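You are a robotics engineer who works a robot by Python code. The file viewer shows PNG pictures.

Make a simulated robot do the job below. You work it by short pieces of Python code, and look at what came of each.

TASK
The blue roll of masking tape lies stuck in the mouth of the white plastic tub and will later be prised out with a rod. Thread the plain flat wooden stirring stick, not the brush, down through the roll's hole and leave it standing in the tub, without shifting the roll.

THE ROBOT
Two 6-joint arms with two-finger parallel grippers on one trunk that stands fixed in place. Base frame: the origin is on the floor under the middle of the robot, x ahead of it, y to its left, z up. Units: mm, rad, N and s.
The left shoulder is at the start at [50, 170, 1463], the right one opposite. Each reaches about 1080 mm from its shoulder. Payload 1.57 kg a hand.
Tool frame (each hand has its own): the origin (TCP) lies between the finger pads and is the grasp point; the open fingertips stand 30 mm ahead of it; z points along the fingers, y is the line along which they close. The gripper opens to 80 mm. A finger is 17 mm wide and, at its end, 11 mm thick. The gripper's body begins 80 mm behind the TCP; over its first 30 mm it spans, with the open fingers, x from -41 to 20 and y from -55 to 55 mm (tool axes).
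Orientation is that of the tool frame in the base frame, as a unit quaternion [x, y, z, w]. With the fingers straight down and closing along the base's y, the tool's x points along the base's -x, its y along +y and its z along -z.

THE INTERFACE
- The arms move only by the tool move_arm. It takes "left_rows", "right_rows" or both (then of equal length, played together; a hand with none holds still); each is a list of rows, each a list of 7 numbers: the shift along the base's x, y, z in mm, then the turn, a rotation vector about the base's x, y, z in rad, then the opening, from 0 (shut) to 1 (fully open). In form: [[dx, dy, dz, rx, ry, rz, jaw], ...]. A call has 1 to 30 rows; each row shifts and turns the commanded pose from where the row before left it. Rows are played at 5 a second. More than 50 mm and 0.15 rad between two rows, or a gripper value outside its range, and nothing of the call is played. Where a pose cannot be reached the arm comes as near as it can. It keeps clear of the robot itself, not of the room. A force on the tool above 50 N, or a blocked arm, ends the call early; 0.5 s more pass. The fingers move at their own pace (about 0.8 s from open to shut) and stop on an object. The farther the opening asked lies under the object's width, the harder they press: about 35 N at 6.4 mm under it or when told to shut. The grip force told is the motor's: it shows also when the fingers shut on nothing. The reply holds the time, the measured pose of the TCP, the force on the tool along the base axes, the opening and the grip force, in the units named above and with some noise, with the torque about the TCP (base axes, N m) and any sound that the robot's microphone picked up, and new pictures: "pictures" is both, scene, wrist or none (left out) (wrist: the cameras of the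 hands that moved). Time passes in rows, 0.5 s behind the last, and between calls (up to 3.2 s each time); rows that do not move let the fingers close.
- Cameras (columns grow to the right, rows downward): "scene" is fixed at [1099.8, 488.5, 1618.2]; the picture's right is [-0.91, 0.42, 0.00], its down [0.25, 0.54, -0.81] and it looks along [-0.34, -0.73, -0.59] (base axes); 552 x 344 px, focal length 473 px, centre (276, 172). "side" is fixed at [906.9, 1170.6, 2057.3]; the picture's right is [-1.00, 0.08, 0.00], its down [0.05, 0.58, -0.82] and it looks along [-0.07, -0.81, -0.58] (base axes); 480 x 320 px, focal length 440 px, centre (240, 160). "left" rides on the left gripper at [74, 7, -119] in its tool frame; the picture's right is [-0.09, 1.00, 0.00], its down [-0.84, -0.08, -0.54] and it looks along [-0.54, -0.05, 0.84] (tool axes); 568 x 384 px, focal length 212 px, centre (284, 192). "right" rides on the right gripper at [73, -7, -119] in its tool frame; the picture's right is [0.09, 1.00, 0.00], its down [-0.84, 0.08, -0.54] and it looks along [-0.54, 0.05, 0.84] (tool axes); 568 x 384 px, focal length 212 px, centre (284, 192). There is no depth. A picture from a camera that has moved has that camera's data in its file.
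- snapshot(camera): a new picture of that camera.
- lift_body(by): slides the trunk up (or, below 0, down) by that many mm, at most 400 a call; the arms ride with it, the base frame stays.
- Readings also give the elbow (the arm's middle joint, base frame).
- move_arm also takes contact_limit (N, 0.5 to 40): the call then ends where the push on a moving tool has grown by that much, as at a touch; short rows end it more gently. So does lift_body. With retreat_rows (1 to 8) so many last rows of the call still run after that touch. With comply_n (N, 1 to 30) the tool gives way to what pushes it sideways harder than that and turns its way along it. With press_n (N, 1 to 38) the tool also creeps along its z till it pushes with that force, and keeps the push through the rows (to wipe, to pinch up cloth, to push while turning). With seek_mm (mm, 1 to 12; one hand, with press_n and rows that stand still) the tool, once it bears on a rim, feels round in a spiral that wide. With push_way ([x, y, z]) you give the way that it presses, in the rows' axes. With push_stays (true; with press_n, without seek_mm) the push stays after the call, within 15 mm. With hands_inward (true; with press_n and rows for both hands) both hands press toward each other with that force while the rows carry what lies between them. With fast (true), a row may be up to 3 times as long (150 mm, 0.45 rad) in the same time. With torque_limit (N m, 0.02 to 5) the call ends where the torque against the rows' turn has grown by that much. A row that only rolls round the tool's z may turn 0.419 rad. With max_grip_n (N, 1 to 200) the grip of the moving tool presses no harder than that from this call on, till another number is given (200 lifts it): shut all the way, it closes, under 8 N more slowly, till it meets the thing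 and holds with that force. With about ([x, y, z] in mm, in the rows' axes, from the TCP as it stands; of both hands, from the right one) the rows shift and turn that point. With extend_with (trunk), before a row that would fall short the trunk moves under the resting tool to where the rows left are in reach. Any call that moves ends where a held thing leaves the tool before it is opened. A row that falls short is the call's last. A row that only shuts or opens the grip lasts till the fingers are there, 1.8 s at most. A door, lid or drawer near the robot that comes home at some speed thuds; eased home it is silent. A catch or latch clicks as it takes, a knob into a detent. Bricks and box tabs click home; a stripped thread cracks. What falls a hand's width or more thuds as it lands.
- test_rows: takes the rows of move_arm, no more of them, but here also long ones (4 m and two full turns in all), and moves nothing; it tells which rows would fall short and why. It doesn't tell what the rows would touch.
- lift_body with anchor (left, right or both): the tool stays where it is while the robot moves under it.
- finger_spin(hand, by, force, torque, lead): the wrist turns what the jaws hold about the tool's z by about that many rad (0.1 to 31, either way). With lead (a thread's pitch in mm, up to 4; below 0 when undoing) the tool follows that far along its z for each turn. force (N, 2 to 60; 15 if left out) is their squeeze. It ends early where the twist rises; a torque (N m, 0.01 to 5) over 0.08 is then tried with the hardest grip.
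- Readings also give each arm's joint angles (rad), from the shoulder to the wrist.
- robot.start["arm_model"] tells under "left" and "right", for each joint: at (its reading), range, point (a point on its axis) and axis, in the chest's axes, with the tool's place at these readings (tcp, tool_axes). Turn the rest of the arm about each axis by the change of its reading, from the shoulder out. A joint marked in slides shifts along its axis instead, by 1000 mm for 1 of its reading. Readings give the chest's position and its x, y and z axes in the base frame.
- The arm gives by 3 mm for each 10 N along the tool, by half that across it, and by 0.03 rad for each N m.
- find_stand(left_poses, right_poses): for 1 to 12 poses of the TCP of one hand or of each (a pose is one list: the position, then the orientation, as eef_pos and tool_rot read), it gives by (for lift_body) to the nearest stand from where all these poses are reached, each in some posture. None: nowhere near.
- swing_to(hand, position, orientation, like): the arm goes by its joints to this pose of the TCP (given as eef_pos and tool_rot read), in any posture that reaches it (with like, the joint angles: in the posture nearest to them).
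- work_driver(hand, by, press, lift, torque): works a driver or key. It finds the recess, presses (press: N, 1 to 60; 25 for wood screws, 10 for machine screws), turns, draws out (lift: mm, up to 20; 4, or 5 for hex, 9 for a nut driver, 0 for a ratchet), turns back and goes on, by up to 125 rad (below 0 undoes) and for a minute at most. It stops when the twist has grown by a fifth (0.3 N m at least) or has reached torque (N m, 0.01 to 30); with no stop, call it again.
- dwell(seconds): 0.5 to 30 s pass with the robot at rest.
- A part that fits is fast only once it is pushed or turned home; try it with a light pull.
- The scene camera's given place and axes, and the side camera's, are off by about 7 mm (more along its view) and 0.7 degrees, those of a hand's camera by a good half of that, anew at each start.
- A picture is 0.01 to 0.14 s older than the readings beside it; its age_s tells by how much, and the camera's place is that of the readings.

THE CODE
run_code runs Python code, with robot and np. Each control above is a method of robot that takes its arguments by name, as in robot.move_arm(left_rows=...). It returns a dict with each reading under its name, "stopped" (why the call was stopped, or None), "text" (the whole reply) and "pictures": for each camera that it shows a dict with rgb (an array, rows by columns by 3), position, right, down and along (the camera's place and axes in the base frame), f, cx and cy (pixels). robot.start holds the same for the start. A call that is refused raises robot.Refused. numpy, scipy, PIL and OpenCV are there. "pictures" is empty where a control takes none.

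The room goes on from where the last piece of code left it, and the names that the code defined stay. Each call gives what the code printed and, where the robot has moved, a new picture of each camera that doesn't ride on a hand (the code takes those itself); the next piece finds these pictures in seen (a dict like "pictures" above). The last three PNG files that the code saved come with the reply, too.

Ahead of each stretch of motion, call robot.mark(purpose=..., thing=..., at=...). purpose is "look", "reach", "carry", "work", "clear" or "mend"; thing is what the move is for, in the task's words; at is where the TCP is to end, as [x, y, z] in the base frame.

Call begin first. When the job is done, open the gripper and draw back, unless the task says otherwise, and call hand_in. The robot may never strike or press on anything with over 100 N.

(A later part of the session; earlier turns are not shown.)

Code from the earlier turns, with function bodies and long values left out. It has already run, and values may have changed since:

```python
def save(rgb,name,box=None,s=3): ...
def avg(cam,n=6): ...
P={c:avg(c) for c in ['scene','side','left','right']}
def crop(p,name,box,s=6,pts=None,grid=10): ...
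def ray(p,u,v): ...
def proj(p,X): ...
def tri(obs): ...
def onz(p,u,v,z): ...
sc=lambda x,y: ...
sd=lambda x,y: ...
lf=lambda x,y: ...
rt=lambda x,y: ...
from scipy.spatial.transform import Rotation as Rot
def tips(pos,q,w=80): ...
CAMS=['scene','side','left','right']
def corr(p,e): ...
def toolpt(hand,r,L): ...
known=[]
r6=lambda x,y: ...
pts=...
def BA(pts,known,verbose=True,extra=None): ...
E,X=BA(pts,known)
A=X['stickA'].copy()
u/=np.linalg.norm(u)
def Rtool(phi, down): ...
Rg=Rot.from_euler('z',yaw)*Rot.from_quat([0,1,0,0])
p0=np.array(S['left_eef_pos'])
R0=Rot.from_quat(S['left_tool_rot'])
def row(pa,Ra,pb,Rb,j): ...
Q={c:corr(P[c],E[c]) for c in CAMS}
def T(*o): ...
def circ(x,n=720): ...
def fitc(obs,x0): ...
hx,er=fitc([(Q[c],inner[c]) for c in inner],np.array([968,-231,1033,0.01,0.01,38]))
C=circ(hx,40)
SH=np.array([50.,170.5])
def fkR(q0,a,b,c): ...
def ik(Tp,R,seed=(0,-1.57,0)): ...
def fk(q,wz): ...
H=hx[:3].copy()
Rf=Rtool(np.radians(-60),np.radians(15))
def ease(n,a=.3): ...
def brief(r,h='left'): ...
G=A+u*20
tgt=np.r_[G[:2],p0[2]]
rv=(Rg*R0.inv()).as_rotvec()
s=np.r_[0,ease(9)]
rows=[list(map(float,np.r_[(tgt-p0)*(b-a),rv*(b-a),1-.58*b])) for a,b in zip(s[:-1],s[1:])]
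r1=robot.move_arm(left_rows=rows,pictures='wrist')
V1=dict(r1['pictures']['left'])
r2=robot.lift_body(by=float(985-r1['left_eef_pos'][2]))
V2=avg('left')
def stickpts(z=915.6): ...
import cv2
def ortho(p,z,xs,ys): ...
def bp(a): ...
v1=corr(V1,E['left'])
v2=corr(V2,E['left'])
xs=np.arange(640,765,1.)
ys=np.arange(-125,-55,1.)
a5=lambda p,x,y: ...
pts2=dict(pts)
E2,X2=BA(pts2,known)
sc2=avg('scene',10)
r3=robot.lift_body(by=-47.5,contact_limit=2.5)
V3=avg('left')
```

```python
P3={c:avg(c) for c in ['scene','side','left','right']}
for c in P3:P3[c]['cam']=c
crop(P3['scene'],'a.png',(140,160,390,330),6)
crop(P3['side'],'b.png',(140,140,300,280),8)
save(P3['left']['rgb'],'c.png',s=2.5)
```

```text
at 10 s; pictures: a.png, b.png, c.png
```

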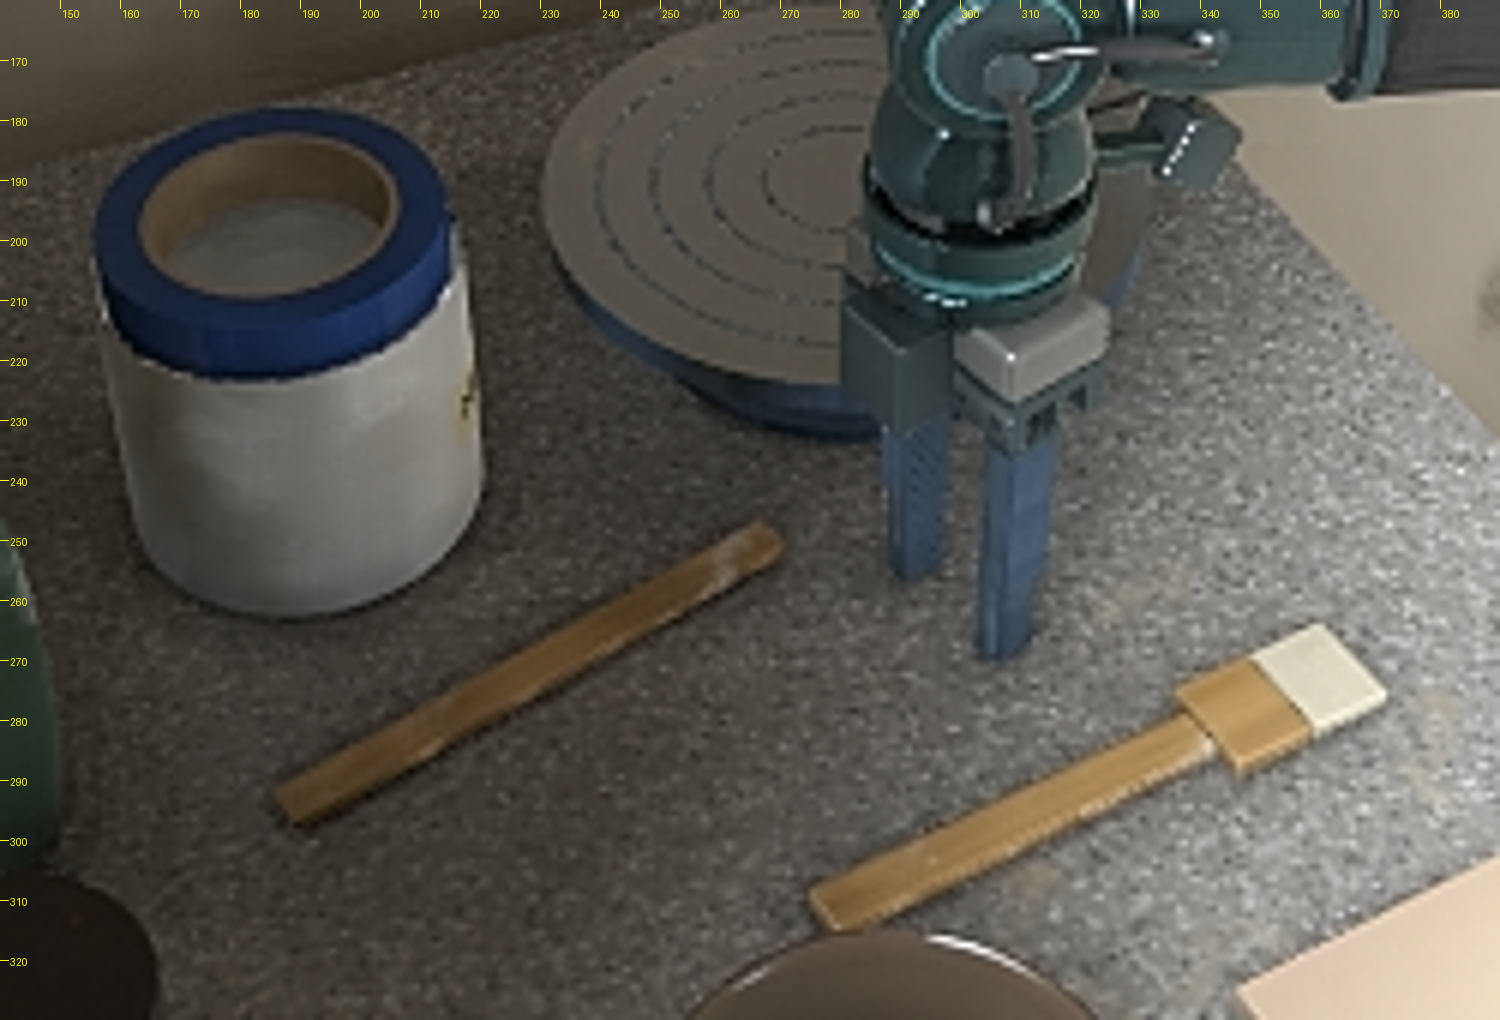

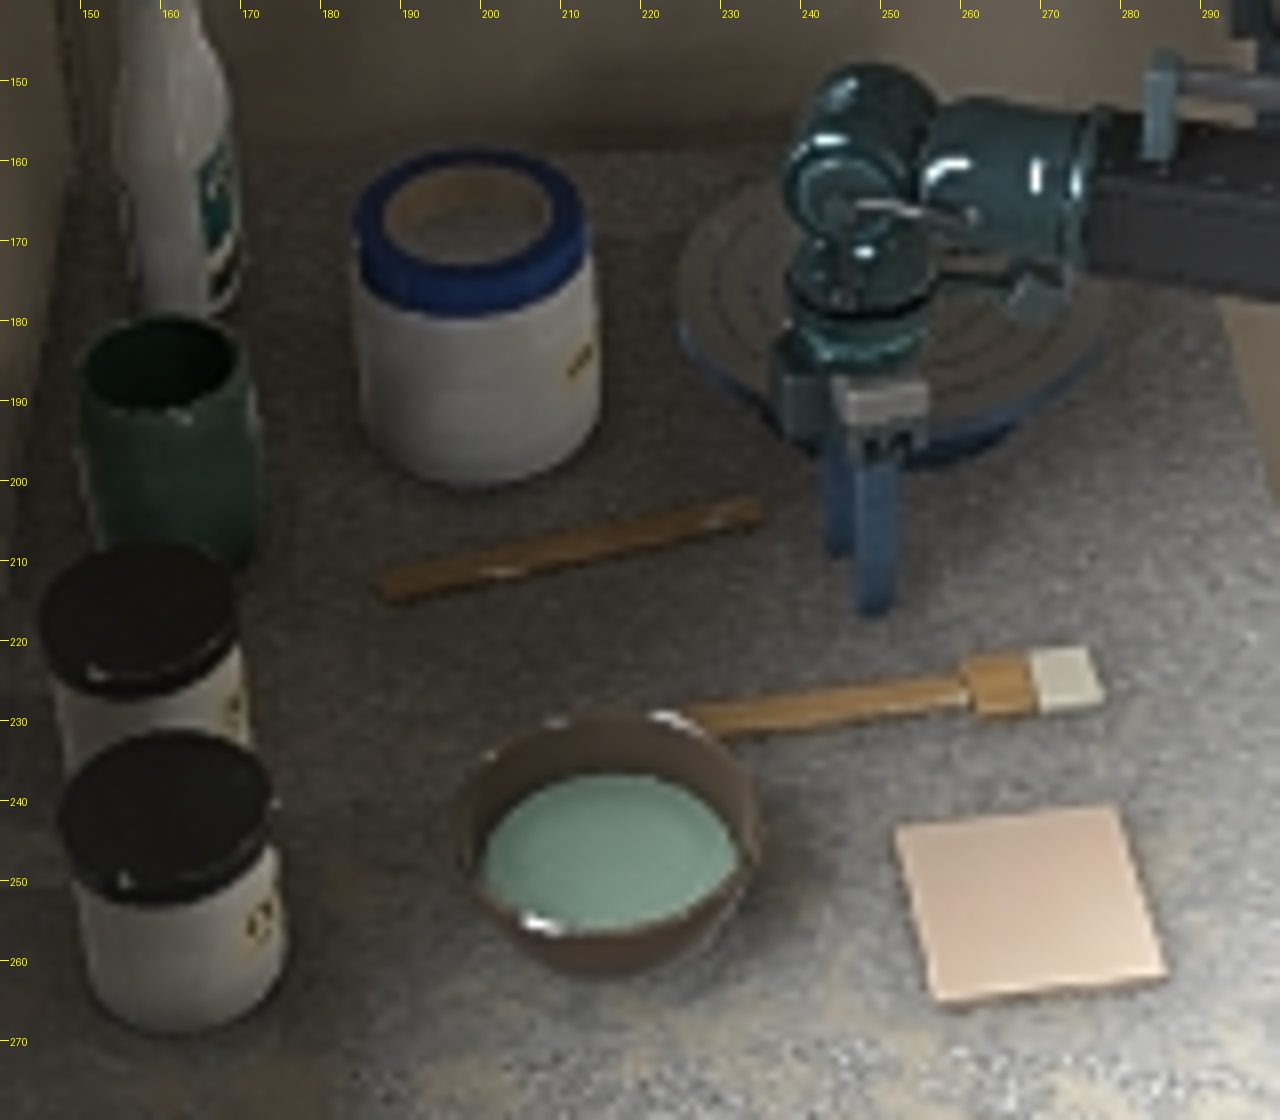

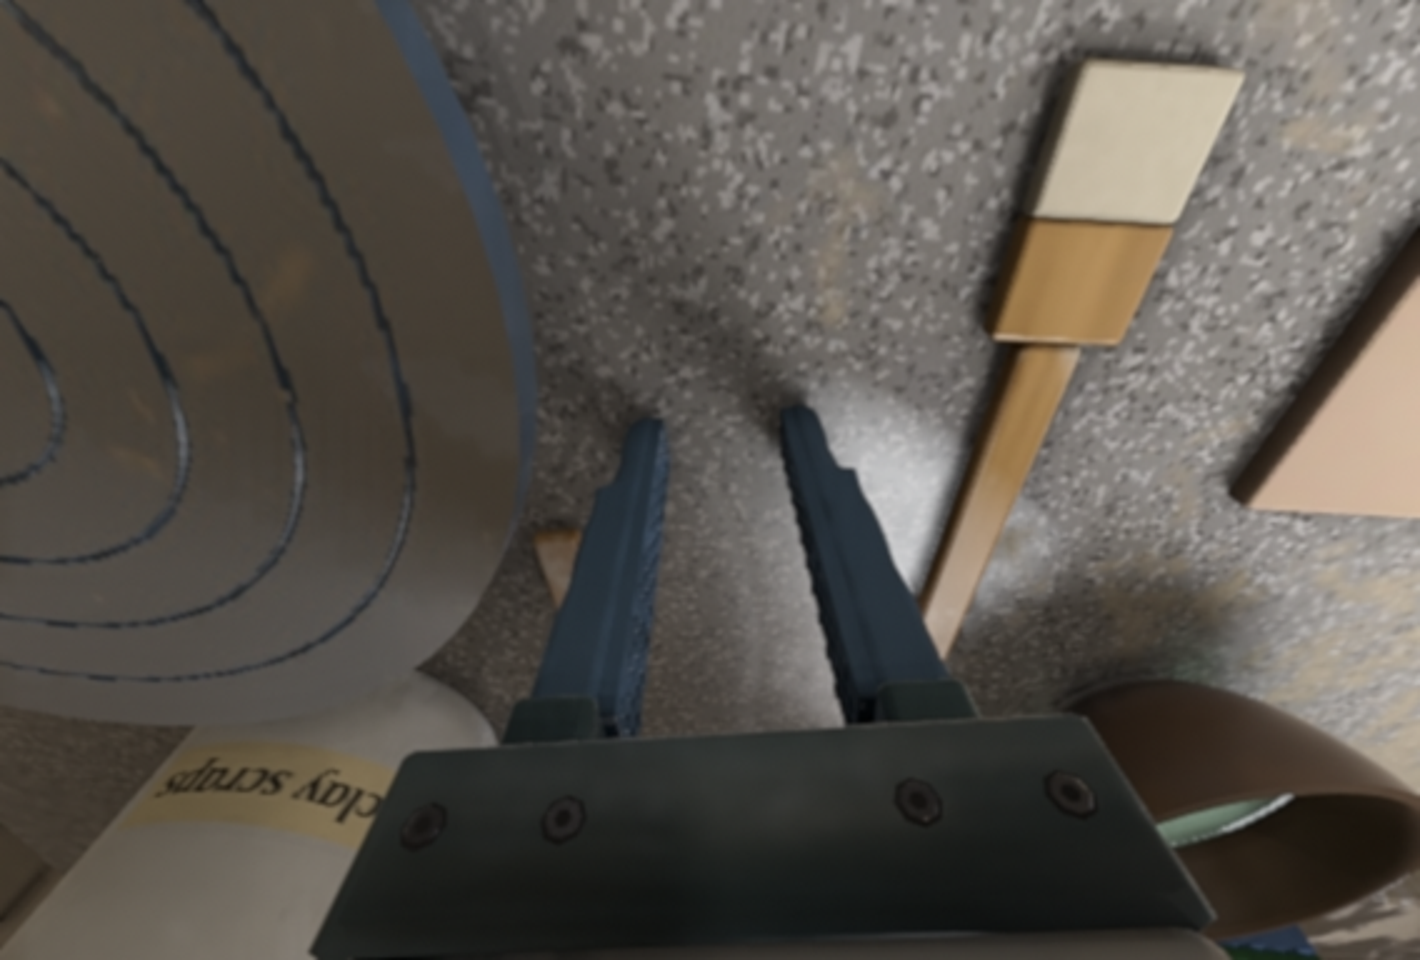

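```python
E=E2;Q={c:corr(P3[c],E[c]) for c in CAMS}
zt=914.3
def s6(x,y):return onz(Q['scene'],140+x/6,160+y/6,zt)
def s8(x,y):return onz(Q['side'],140+x/8,140+y/8,zt)
print('old',s6(1004,568),s6(534,851))
print('scene',s6(772,531),s6(286,804))
print('side',s8(762,507),s8(379,588))
print('left corner',onz(Q['left'],200+81/6,110+620/6,zt),onz(Q['left'],200+137/6,110+800/6,zt))
A=(s6(772,531)+s8(762,507))/2;B=(s6(286,804)+s8(379,588))/2
u=B-A;L=np.linalg.norm(u);u/=L;yaw=np.arctan2(u[1],u[0]);print(A,B,L,np.degrees(yaw))
G=A+u*20;G[2]=941
print(G,'to turntable edge',np.linalg.norm(G[:2]-X2['turn'][:2])-110,'to tub',np.linalg.norm(G[:2]-H[:2])-60,'reach',np.linalg.norm(G[:2]-SH))
n=np.array([-u[1],u[0],0])
for sx in(-8.5,8.5):
    c=G+u*sx-n*(17+16);print(np.linalg.norm(c[:2]-X2['turn'][:2])-110)
pp=np.array([A+u*t+n*w for t in np.linspace(0,L,8) for w in(-7.5,7.5)])
crop(P3['scene'],'a.png',(170,230,320,310),9,pts=proj(Q['scene'],pp))
crop(P3['left'],'b.png',(180,150,340,300),7,pts=proj(Q['left'],pp))
```

```text
old [770.42 -91.4  914.3 ] [953.54 -49.04 914.3 ]
scene [ 833.73 -139.99  914.3 ] [1016.4   -98.04  914.3 ]
side [ 832.57 -137.13  914.3 ] [1019.21  -94.05  914.3 ]
left corner [ 832.28 -146.12  914.3 ] [ 867.33 -139.02  914.3 ]
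[ 833.15 -138.56  914.3 ] [1017.81  -96.05  914.3 ] 189.48594179916543 12.964528735985695
[ 852.64 -134.07  941.  ] to turntable edge 35.581712305112404 to tub 89.01177335692489 reach 858.4841849102569
11.421429317738983
26.984959887005914
at 10 s; pictures: a.png, b.png
```

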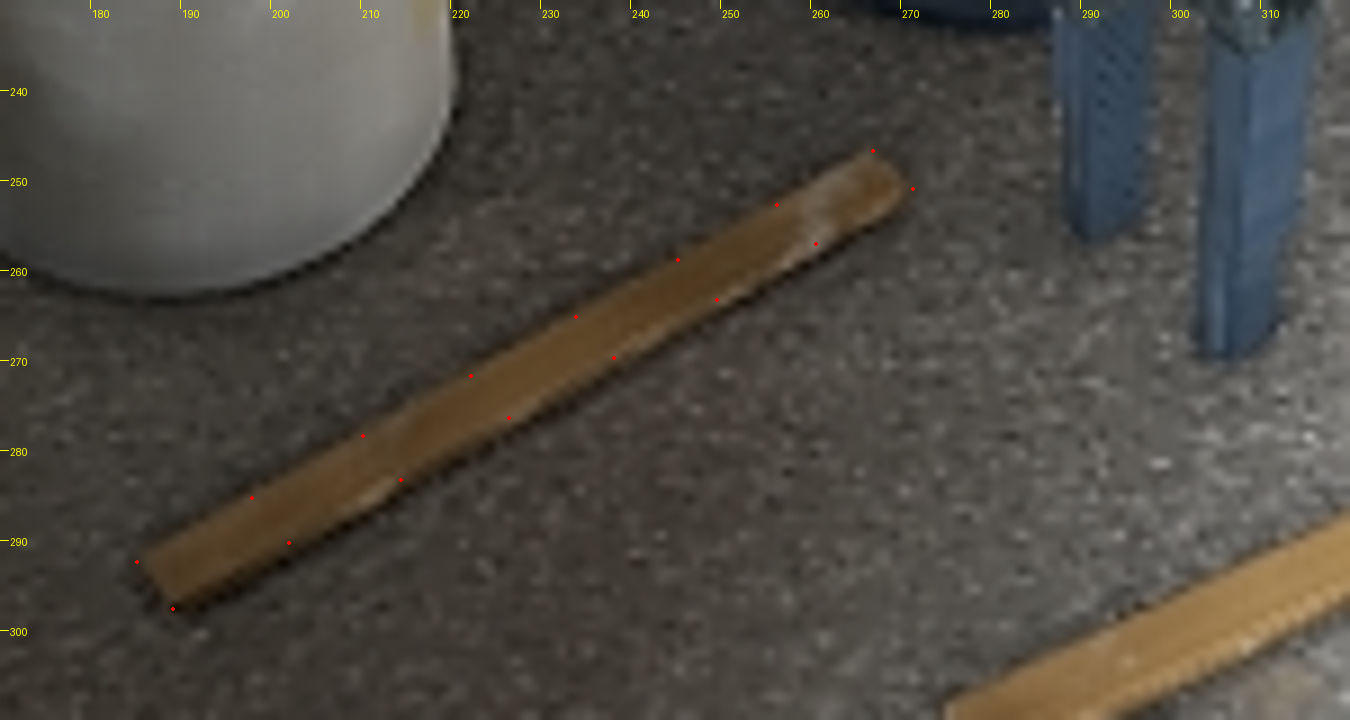

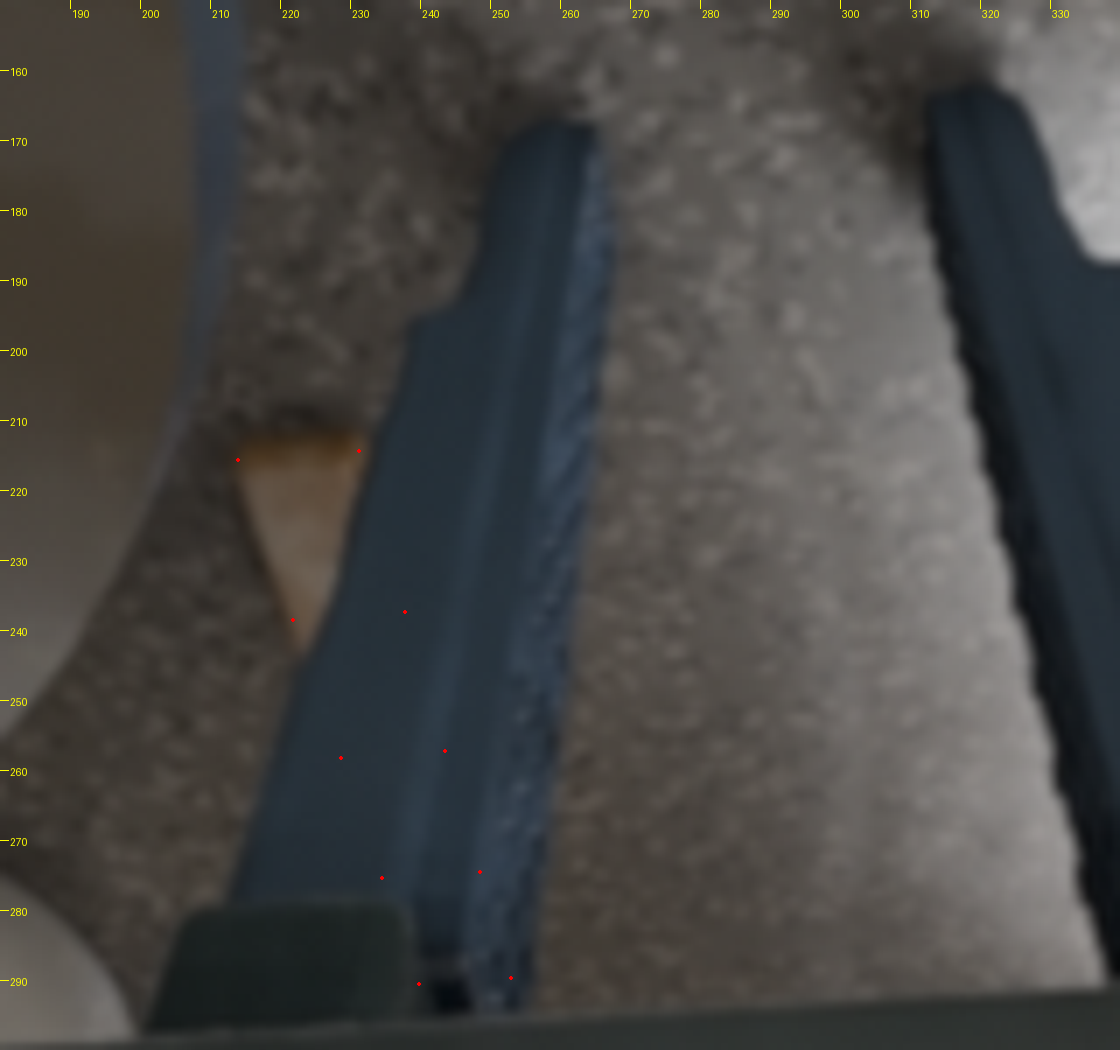

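```python
G=A+u*23;G[2]=941
pc=np.array(r3['left_eef_pos'])
robot.mark(purpose='mend',thing='wooden stirring stick',at=[float(v) for v in G])
r4=robot.lift_body(by=20);brief(r4)
a=np.array(r4['left_eef_pos'])[:2];a=(a+pc[:2])/2;b=np.array([848,-92.]);c=G[:2]
s=np.r_[0,ease(6)];path=np.array([(1-t)**2*a+2*t*(1-t)*b+t*t*c for t in s])
print([round(np.linalg.norm(p+(-8.5*u-33*n)[:2]-X2['turn'][:2])-110,1) for p in path])
rows=[[float(d[0]),float(d[1]),0,0,0,0,.42] for d in np.diff(path,axis=0)]
t=robot.test_rows(left_rows=rows)['text'];print(t)
if t.startswith('every'):
    r5=robot.move_arm(left_rows=rows);brief(r5)
    V5=avg('left');V5['cam']='left'
    crop(V5,'a.png',(200,110,400,300),6,pts=proj(corr(V5,E['left']),pp))
```

```text
None 11.0 [789.1, -87.2, 959.7] [-0.113, 0.994, -0.001, 0.001] F [-1.4, 0.0, -0.1] M [0.0, -0.02, 0.03] w 33.9 0.1 [-0.333, 0.0, 0.168, 0.213, 0.0, -1.567, 0.56] [1.1, -1.0, 1180.9] R [524.5, -386.7, 959.4] [0.3, 1.0, 0.4]
[np.float64(16.1), np.float64(17.6), np.float64(21.1), np.float64(23.2), np.float64(21.5), np.float64(16.7), np.float64(14.1)]
every row is in reach
None 12.5 [857.1, -133.1, 958.1] [-0.113, 0.994, -0.001, 0.001] F [-0.2, 0.6, 0.5] M [0.0, -0.03, 0.01] w 33.9 0.0 [-0.36, 0.0, 0.222, 0.237, 0.0, -1.569, 0.586] [1.2, -1.1, 1180.9] R [524.4, -386.8, 959.3] [-0.3, 0.3, 0.0]
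at 13 s; pictures: scene, side, a.png
```

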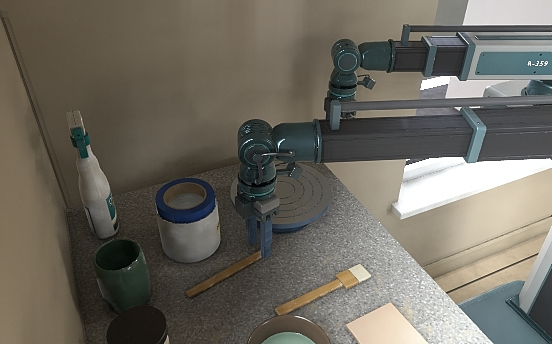

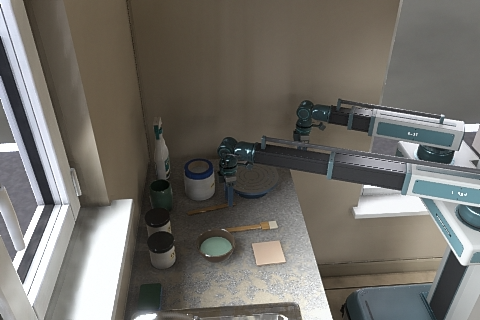

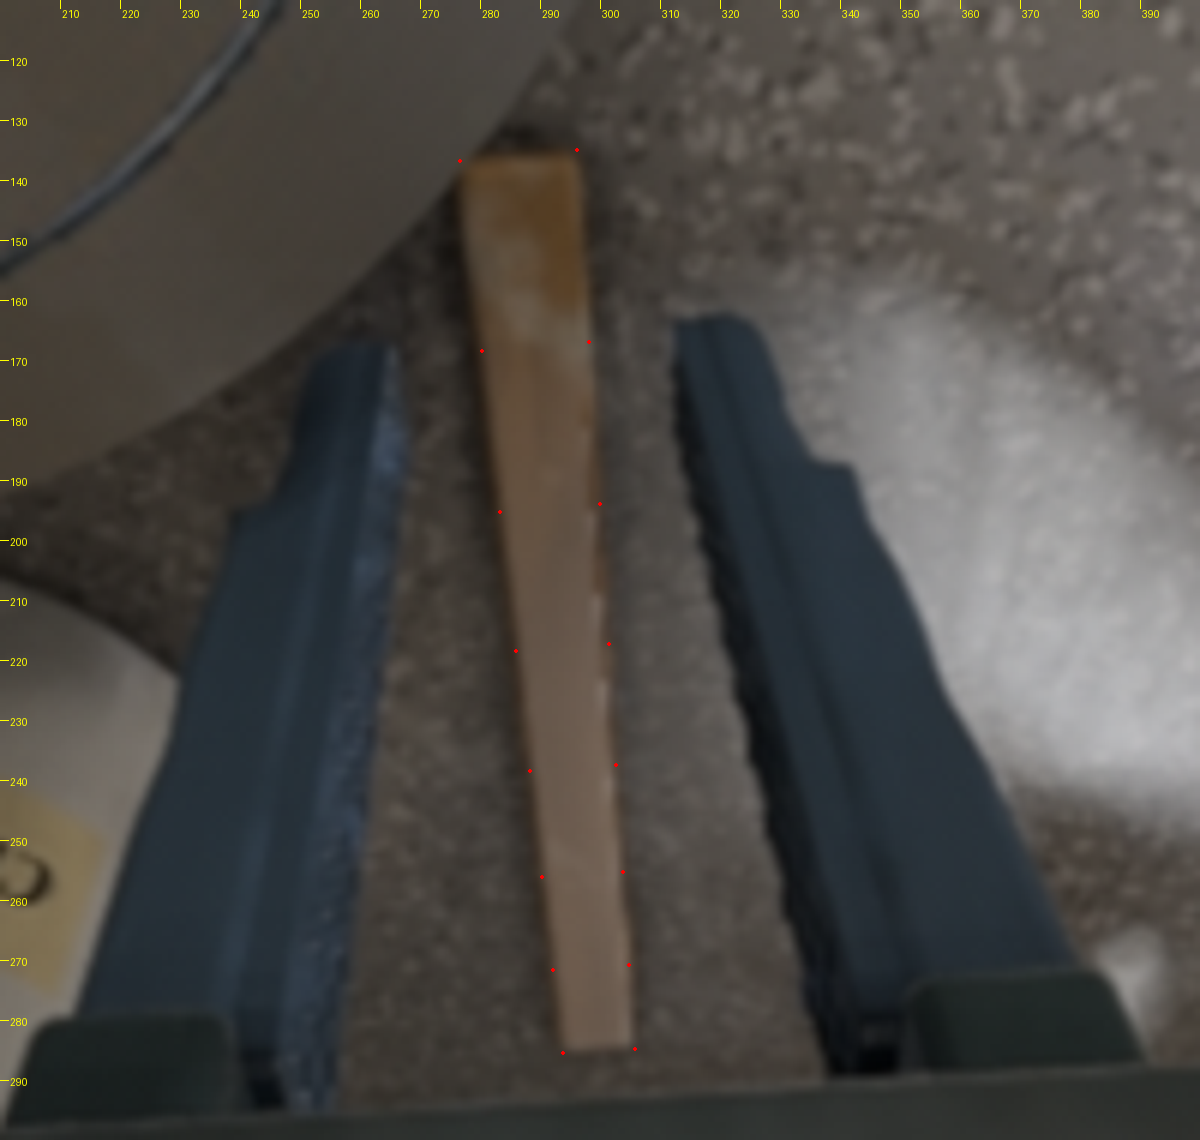

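```python
robot.mark(purpose='reach',thing='wooden stirring stick',at=[float(v) for v in G])
r6_=robot.lift_body(by=-18.3,contact_limit=2.5);brief(r6_)
V6=avg('left');V6['cam']='left'
crop(V6,'a.png',(200,110,400,300),6,pts=proj(corr(V6,E['left']),pp))
```

```text
None 14.2 [855.9, -133.0, 941.3] [-0.113, 0.994, -0.001, 0.001] F [-0.5, -0.1, -0.6] M [0.04, 0.01, 0.0] w 33.9 0.0 [-0.36, 0.0, 0.222, 0.237, 0.0, -1.567, 0.586] [2.2, -1.7, 1163.2] R [524.7, -386.2, 941.4] [-0.6, 0.0, -0.4]
at 14 s; pictures: scene, side, a.png
```

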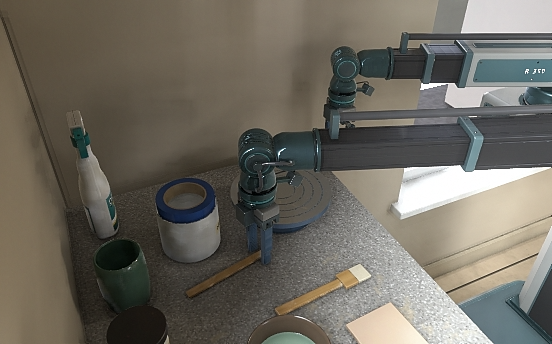

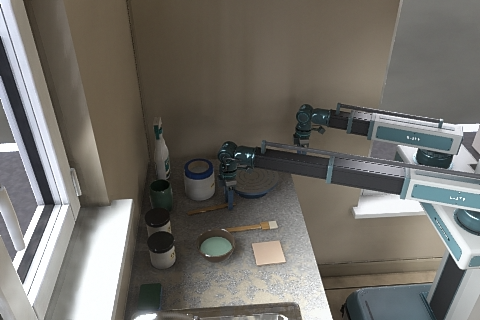

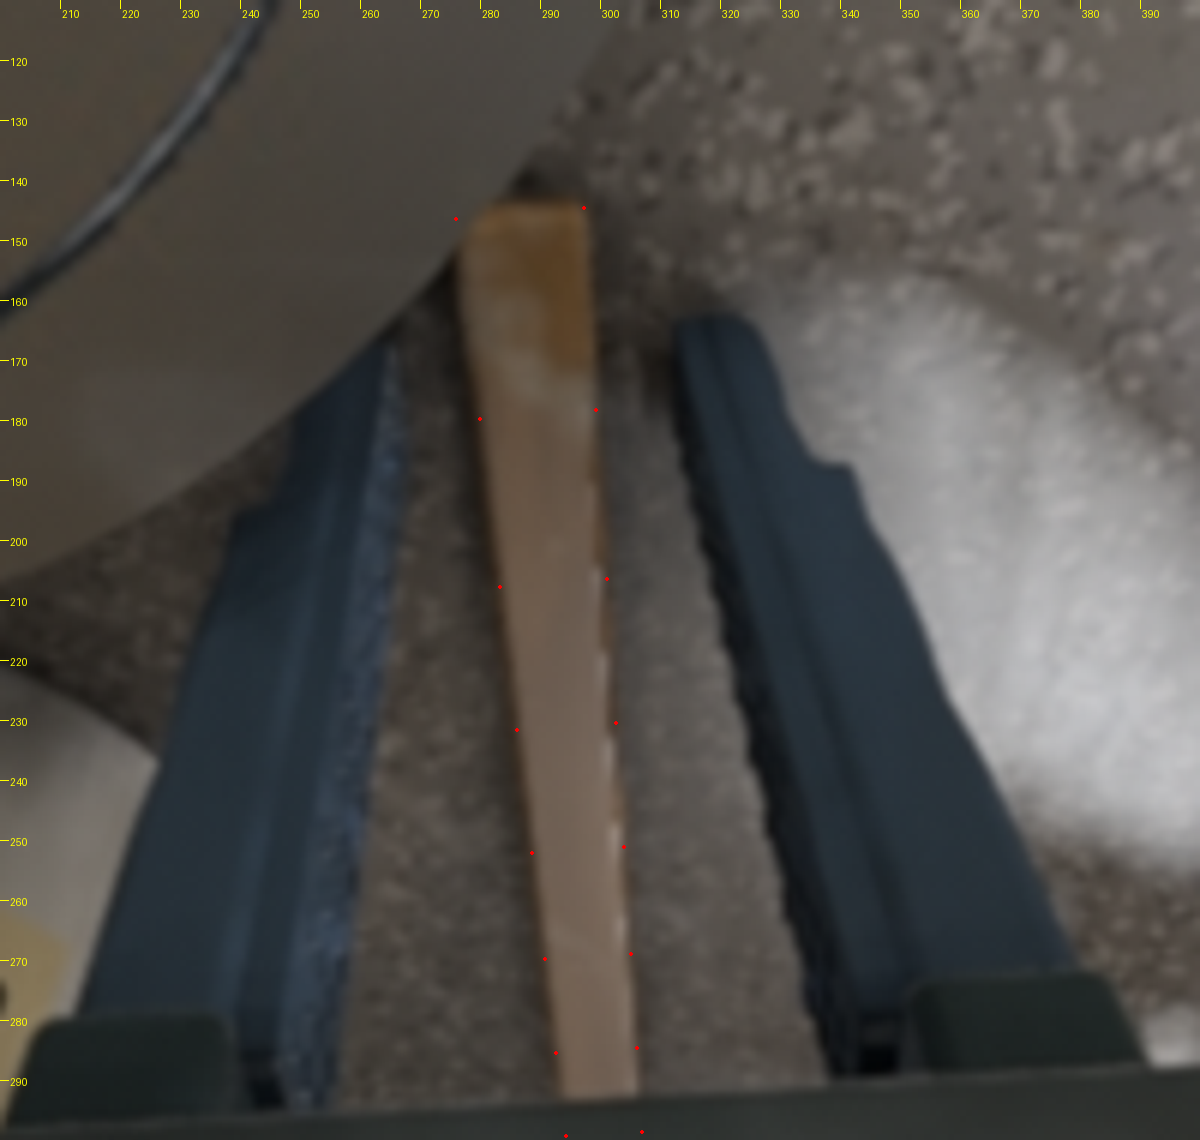

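```python
print(V3['position'],V6['position'])
r7=robot.move_arm(left_rows=[[0,0,0,0,0,0,0]]);brief(r7)
V7=avg('left');V7['cam']='left'
crop(V7,'a.png',(200,110,400,300),6)
if 10<r7['left_width']<17:
    gx=165.
    foot=np.array([H[0],H[1],913.]);Tf=foot-Rf.apply([-gx,0,28])
    robot.mark(purpose='carry',thing='wooden stirring stick',at=[float(v) for v in Tf])
    r8=robot.lift_body(by=165);brief(r8)
    V8=avg('left');V8['cam']='left'
    crop(V8,'b.png',(200,110,400,300),6)
    P8={c:avg(c) for c in ['scene','side']}
    crop(P8['scene'],'c.png',(140,140,320,300),7)
```

```text
[ 715.9  -96.9 1059.5] [ 783.8 -142.3 1061.5]
None 15.3 [855.9, -133.3, 941.6] [-0.113, 0.994, -0.001, 0.0] F [0.0, 0.8, 0.6] M [0.0, 0.0, 0.03] w 14.8 34.6 [-0.36, 0.0, 0.222, 0.237, 0.0, -1.569, 0.586] [2.1, -1.6, 1163.3] R [524.6, -386.1, 941.7] [0.3, -0.3, -0.8]
None 17.8 [857.7, -131.9, 1106.8] [-0.113, 0.994, 0.0, 0.0] F [0.6, -0.2, -1.2] M [0.01, 0.04, 0.01] w 14.8 34.9 [-0.358, 0.0, 0.222, 0.237, 0.0, -1.569, 0.585] [1.3, -0.3, 1328.0] R [525.8, -387.4, 1106.1] [-0.6, 0.2, 0.2]
at 18 s; pictures: scene, side, a.png, b.png, c.png
```

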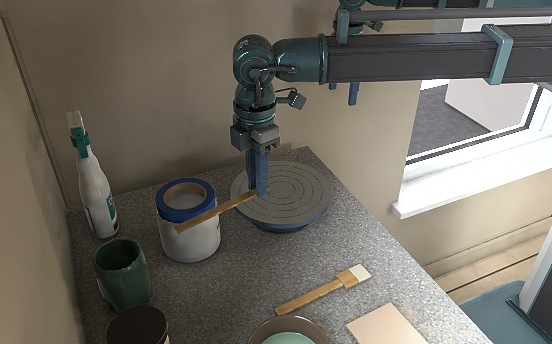

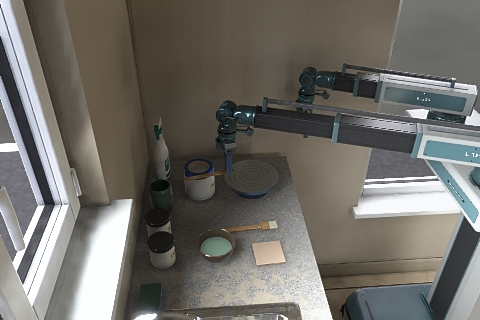

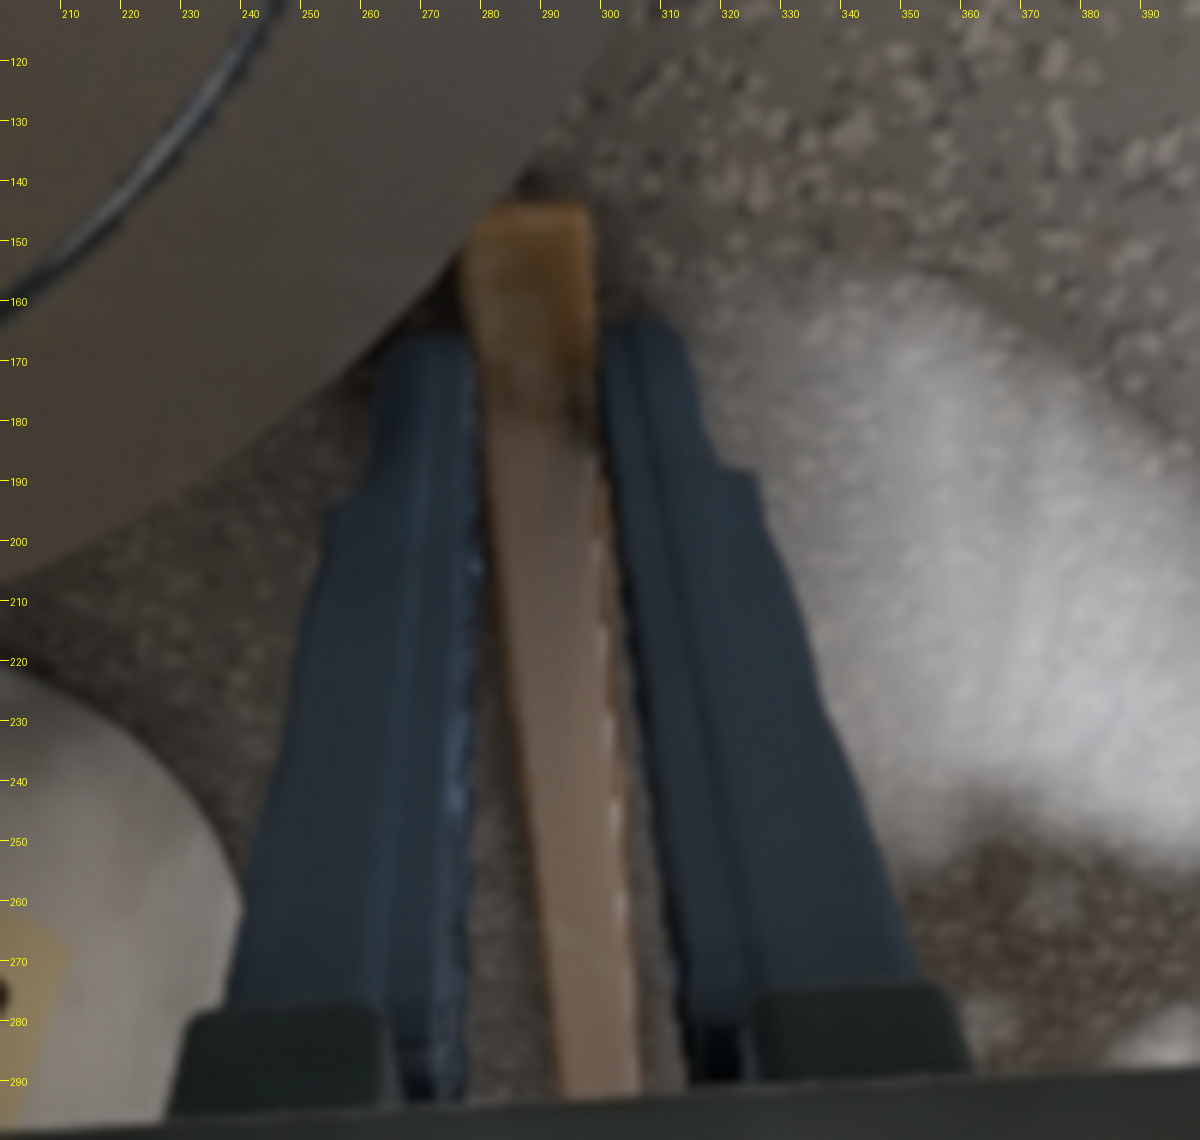

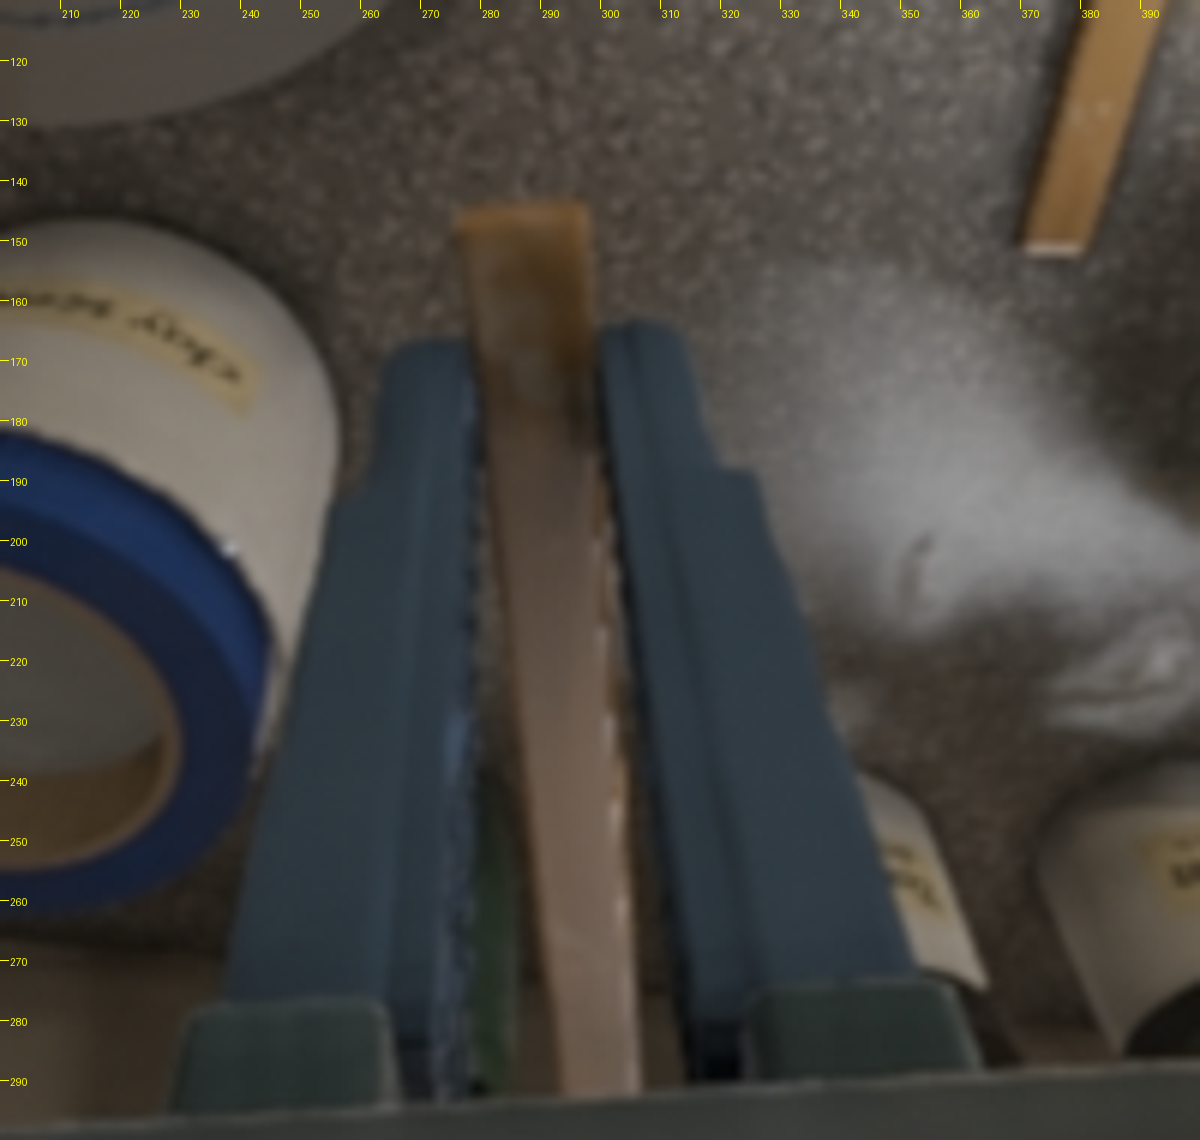

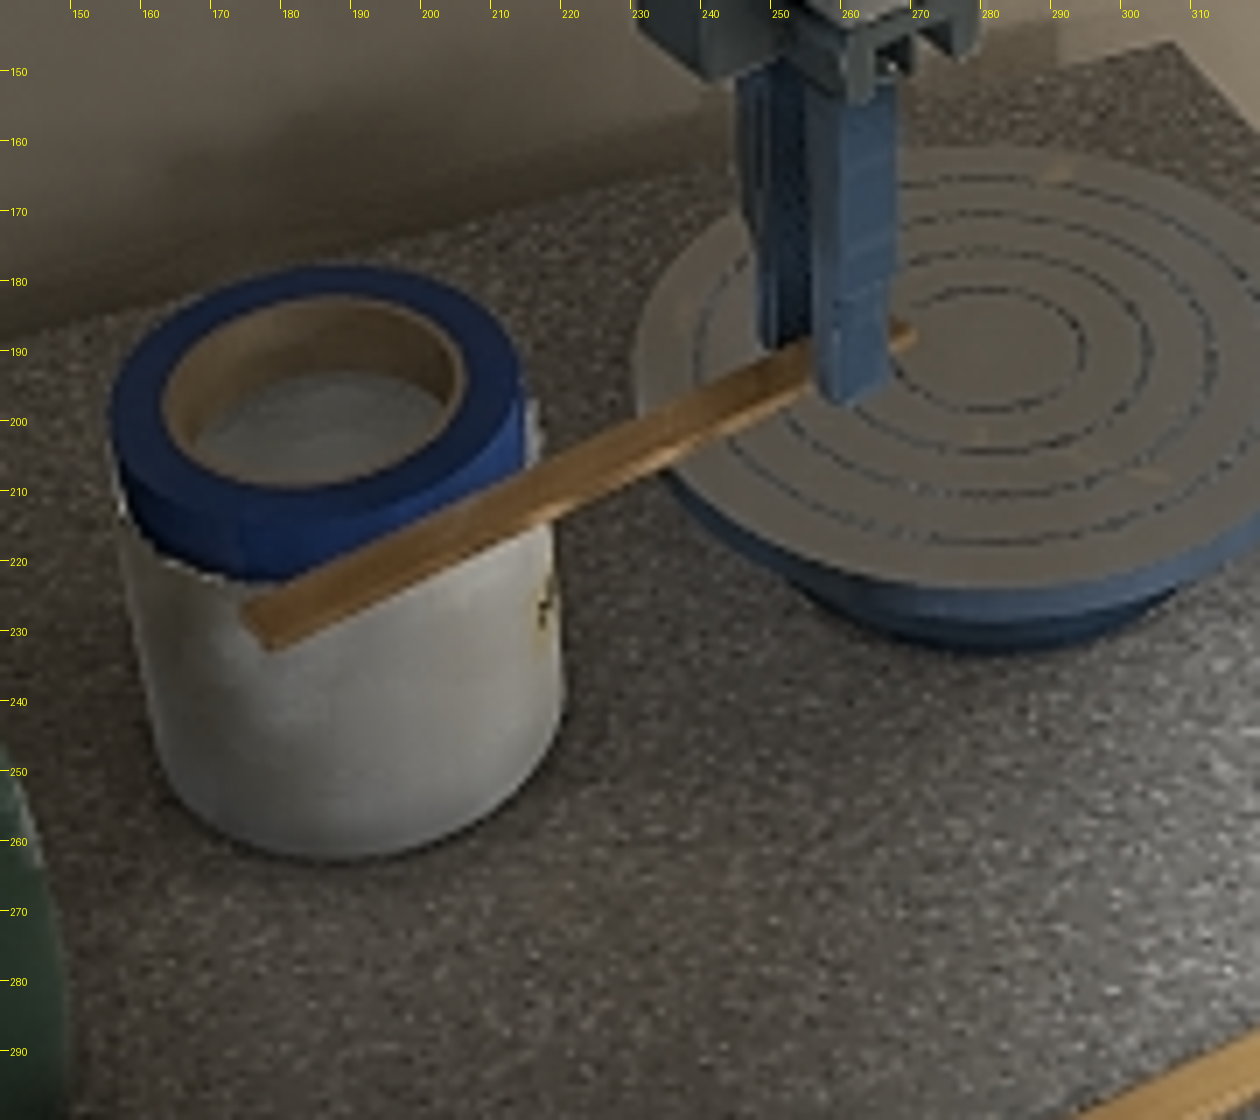

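```python
from scipy.ndimage import map_coordinates
def edgepts(p,x,rs=np.arange(35,50,.1)):
    R=Rot.from_rotvec([x[3],x[4],0]);out=[]
    rgb=np.asarray(p['rgb'],float);k=(rgb[...,2]-rgb[...,0])/(rgb.sum(2)+1)
    for t in np.linspace(0,2*np.pi,48,endpoint=False):
        W=x[:3]+R.apply(np.outer(rs,[np.cos(t),np.sin(t),0]));uv=proj(p,W)
        v=map_coordinates(k,[uv[:,1]-.5,uv[:,0]-.5],order=1)
        hi=np.median(v[-40:]);lo=v[:90].min()
        if hi<.15 or lo>-.05: continue
        i=np.where(v<(hi+lo)/2)[0]
        if len(i) and i[-1]<len(rs)-1: out.append(uv[i[-1]])
    return np.array(out)
views=[corr(V8,E['left']),corr(V1,E['left']),corr(P['left'],E['left']),corr(P['scene'],E['scene']),corr(P['side'],E['side'])]
x=hx.copy();x[5]=41.5
for it in range(2):
    ob=[(p,edgepts(p,x)) for p in views];print([len(o[1]) for o in ob])
    x,er=fitc(ob,x+[0,0,0,.001,.001,0]);print(x,np.degrees(x[3:5]),er)
x3,er=fitc(ob[:3],x);print('hand only',x3,np.degrees(x3[3:5]),er)
hx2=x.copy();xi=x.copy();xi[5]=38
crop(V8,'a.png',(140,140,270,280),8,pts=np.vstack([proj(views[0],circ(x,40)),proj(views[0],circ(xi,40))]))
T8=np.array(r8['left_eef_pos']);R8=Rot.from_quat(r8['left_tool_rot'])
tip,_=tri([(corr(P8['scene'],E['scene']),140+258/7,140+630/7),(corr(P8['side'],E['side']),184.5,180.3)])
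print('tip px',proj(corr(P8['scene'],E['scene']),T8+R8.apply([-165,0,29.5])),140+258/7,140+630/7)
```

```text
[48, 48, 46, 45, 19]
[ 968.52 -229.53 1033.46   -0.01   -0.01   41.87] [-0.66 -0.61] 0.72390378200721
[48, 48, 46, 44, 18]
[ 968.54 -229.53 1033.31   -0.02   -0.01   41.83] [-0.96 -0.68] 0.7197441299970346
hand only [ 968.92 -229.68 1032.79   -0.02   -0.01   41.96] [-0.97 -0.61] 0.6052116150346978
tip px [175.5 231. ] 176.85714285714286 230.0
at 18 s; pictures: a.png
```

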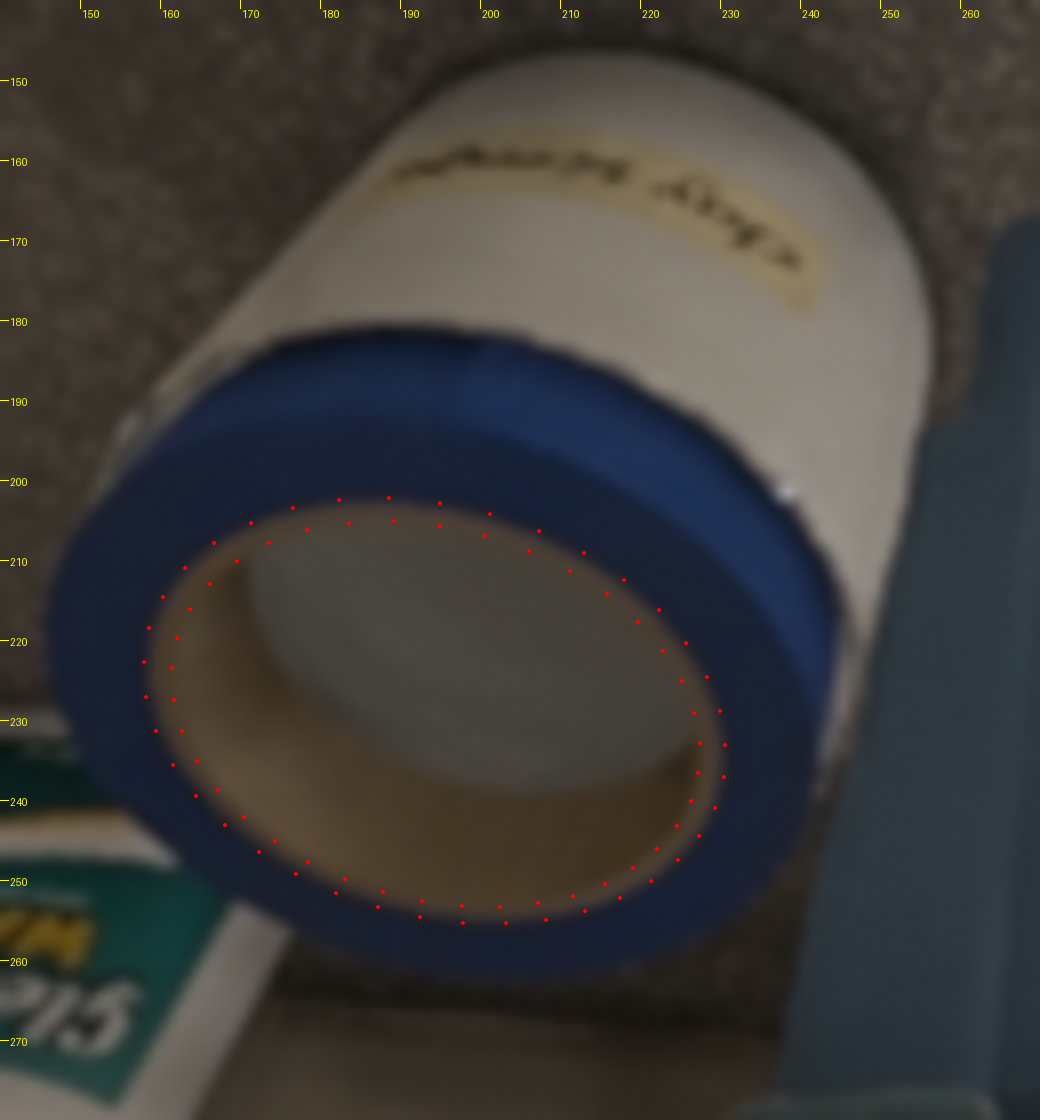

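```python
H=np.array([968.7,-229.6,1033.]);TIP=np.array([-164,0,29.5])
ph=np.radians(-55);hd=np.array([np.cos(ph),np.sin(ph),0])
Rf=Rtool(ph,np.radians(15))
foot=np.array([H[0],H[1],913.])-hd*1.5;Tf=foot-Rf.apply(TIP)
Tc=np.array([857.0,-132.5,1106.6])
qa,wa,_=ik(Tc,Rg);qb,wb,c=ik(Tf,Rf,(1,-1,1.5));print(qa,qb,wa,wb,c,Tf)
s=np.r_[0,ease(23,.2)];PP=[fk(qa+(qb-qa)*t,wa) for t in s]
rows=[row(a[0],a[1],b[0],b[1],0) for a,b in zip(PP[:-1],PP[1:])]
rr=np.array(rows);print(np.linalg.norm(rr[:,:3],axis=1).max(),np.linalg.norm(rr[:,3:6],axis=1).max())
tp=np.array([p+R.apply(TIP) for p,R in PP]);print(tp[::3],tp[-1],tp[:,2].min())
t=robot.test_rows(left_rows=rows)['text'];print(t)
if t.startswith('every') and tp[:,2].min()>1055:
    robot.mark(purpose='carry',thing='wooden stirring stick',at=[float(v) for v in Tf])
    r9=robot.move_arm(left_rows=rows);brief(r9)
    T9=np.array(r9['left_eef_pos']);R9=Rot.from_quat(r9['left_tool_rot'])
    print('plan',PP[-1][0],Rf.as_quat(),'tip',T9+R9.apply(TIP),(R9*Rf.inv()).as_rotvec()*57.3)
    P9={c:avg(c) for c in ['scene','side','left']}
    SP=T9+R9.apply(np.array([[x_,y_,29.5] for x_ in np.linspace(-164,23,6) for y_ in(-7.5,7.5)]))
    al=np.vstack([SP,circ(xi,30)])
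    crop(P9['scene'],'a.png',(100,20,300,280),5,pts=proj(corr(P9['scene'],E['scene']),al))
    crop(P9['side'],'b.png',(140,80,280,220),8,pts=proj(corr(P9['side'],E['side']),al))
    crop(P9['left'],'c.png',(200,110,400,384),4,pts=proj(corr(P9['left'],E['left']),al))
```

```text
[ -0.36 862.01   0.    -1.57   0.59] [ -0.29 837.94   1.17  -0.72   1.88] 1326.6 1135.9871872644862 4.796335933501968e-30 [ 975.84 -239.8  1079.05]
14.495622574529936 0.13044537627007666
[[1016.8   -95.61 1077.1 ]
 [1018.99  -98.92 1077.57]
 [1020.22 -106.84 1076.98]
 [1014.9  -117.73 1073.69]
 [1004.12 -134.82 1070.07]
 [ 990.35 -160.33 1070.69]
 [ 976.91 -193.57 1080.96]
 [ 969.08 -222.09 1098.48]] [ 967.84 -228.37 1103.61] 1069.5444721475258
every row is in reach
None 22.8 [976.2, -239.5, 1268.2] [0.704, -0.367, 0.539, 0.282] F [0.4, 0.0, 0.2] M [0.03, 0.0, 0.0] w 14.8 35.3 [-0.284, 0.0, 0.211, 0.225, 1.166, -0.719, 1.883] [1.1, -0.2, 1328.1] R [525.5, -387.3, 1106.3] [-0.4, 0.0, -0.6]
plan [ 975.84 -239.8  1269.66] [ 0.7  -0.37  0.54  0.28] tip [ 967.9  -228.   1102.17] [ 0.02  0.11 -0.13]
at 23 s; pictures: scene, side, a.png, b.png, c.png
```

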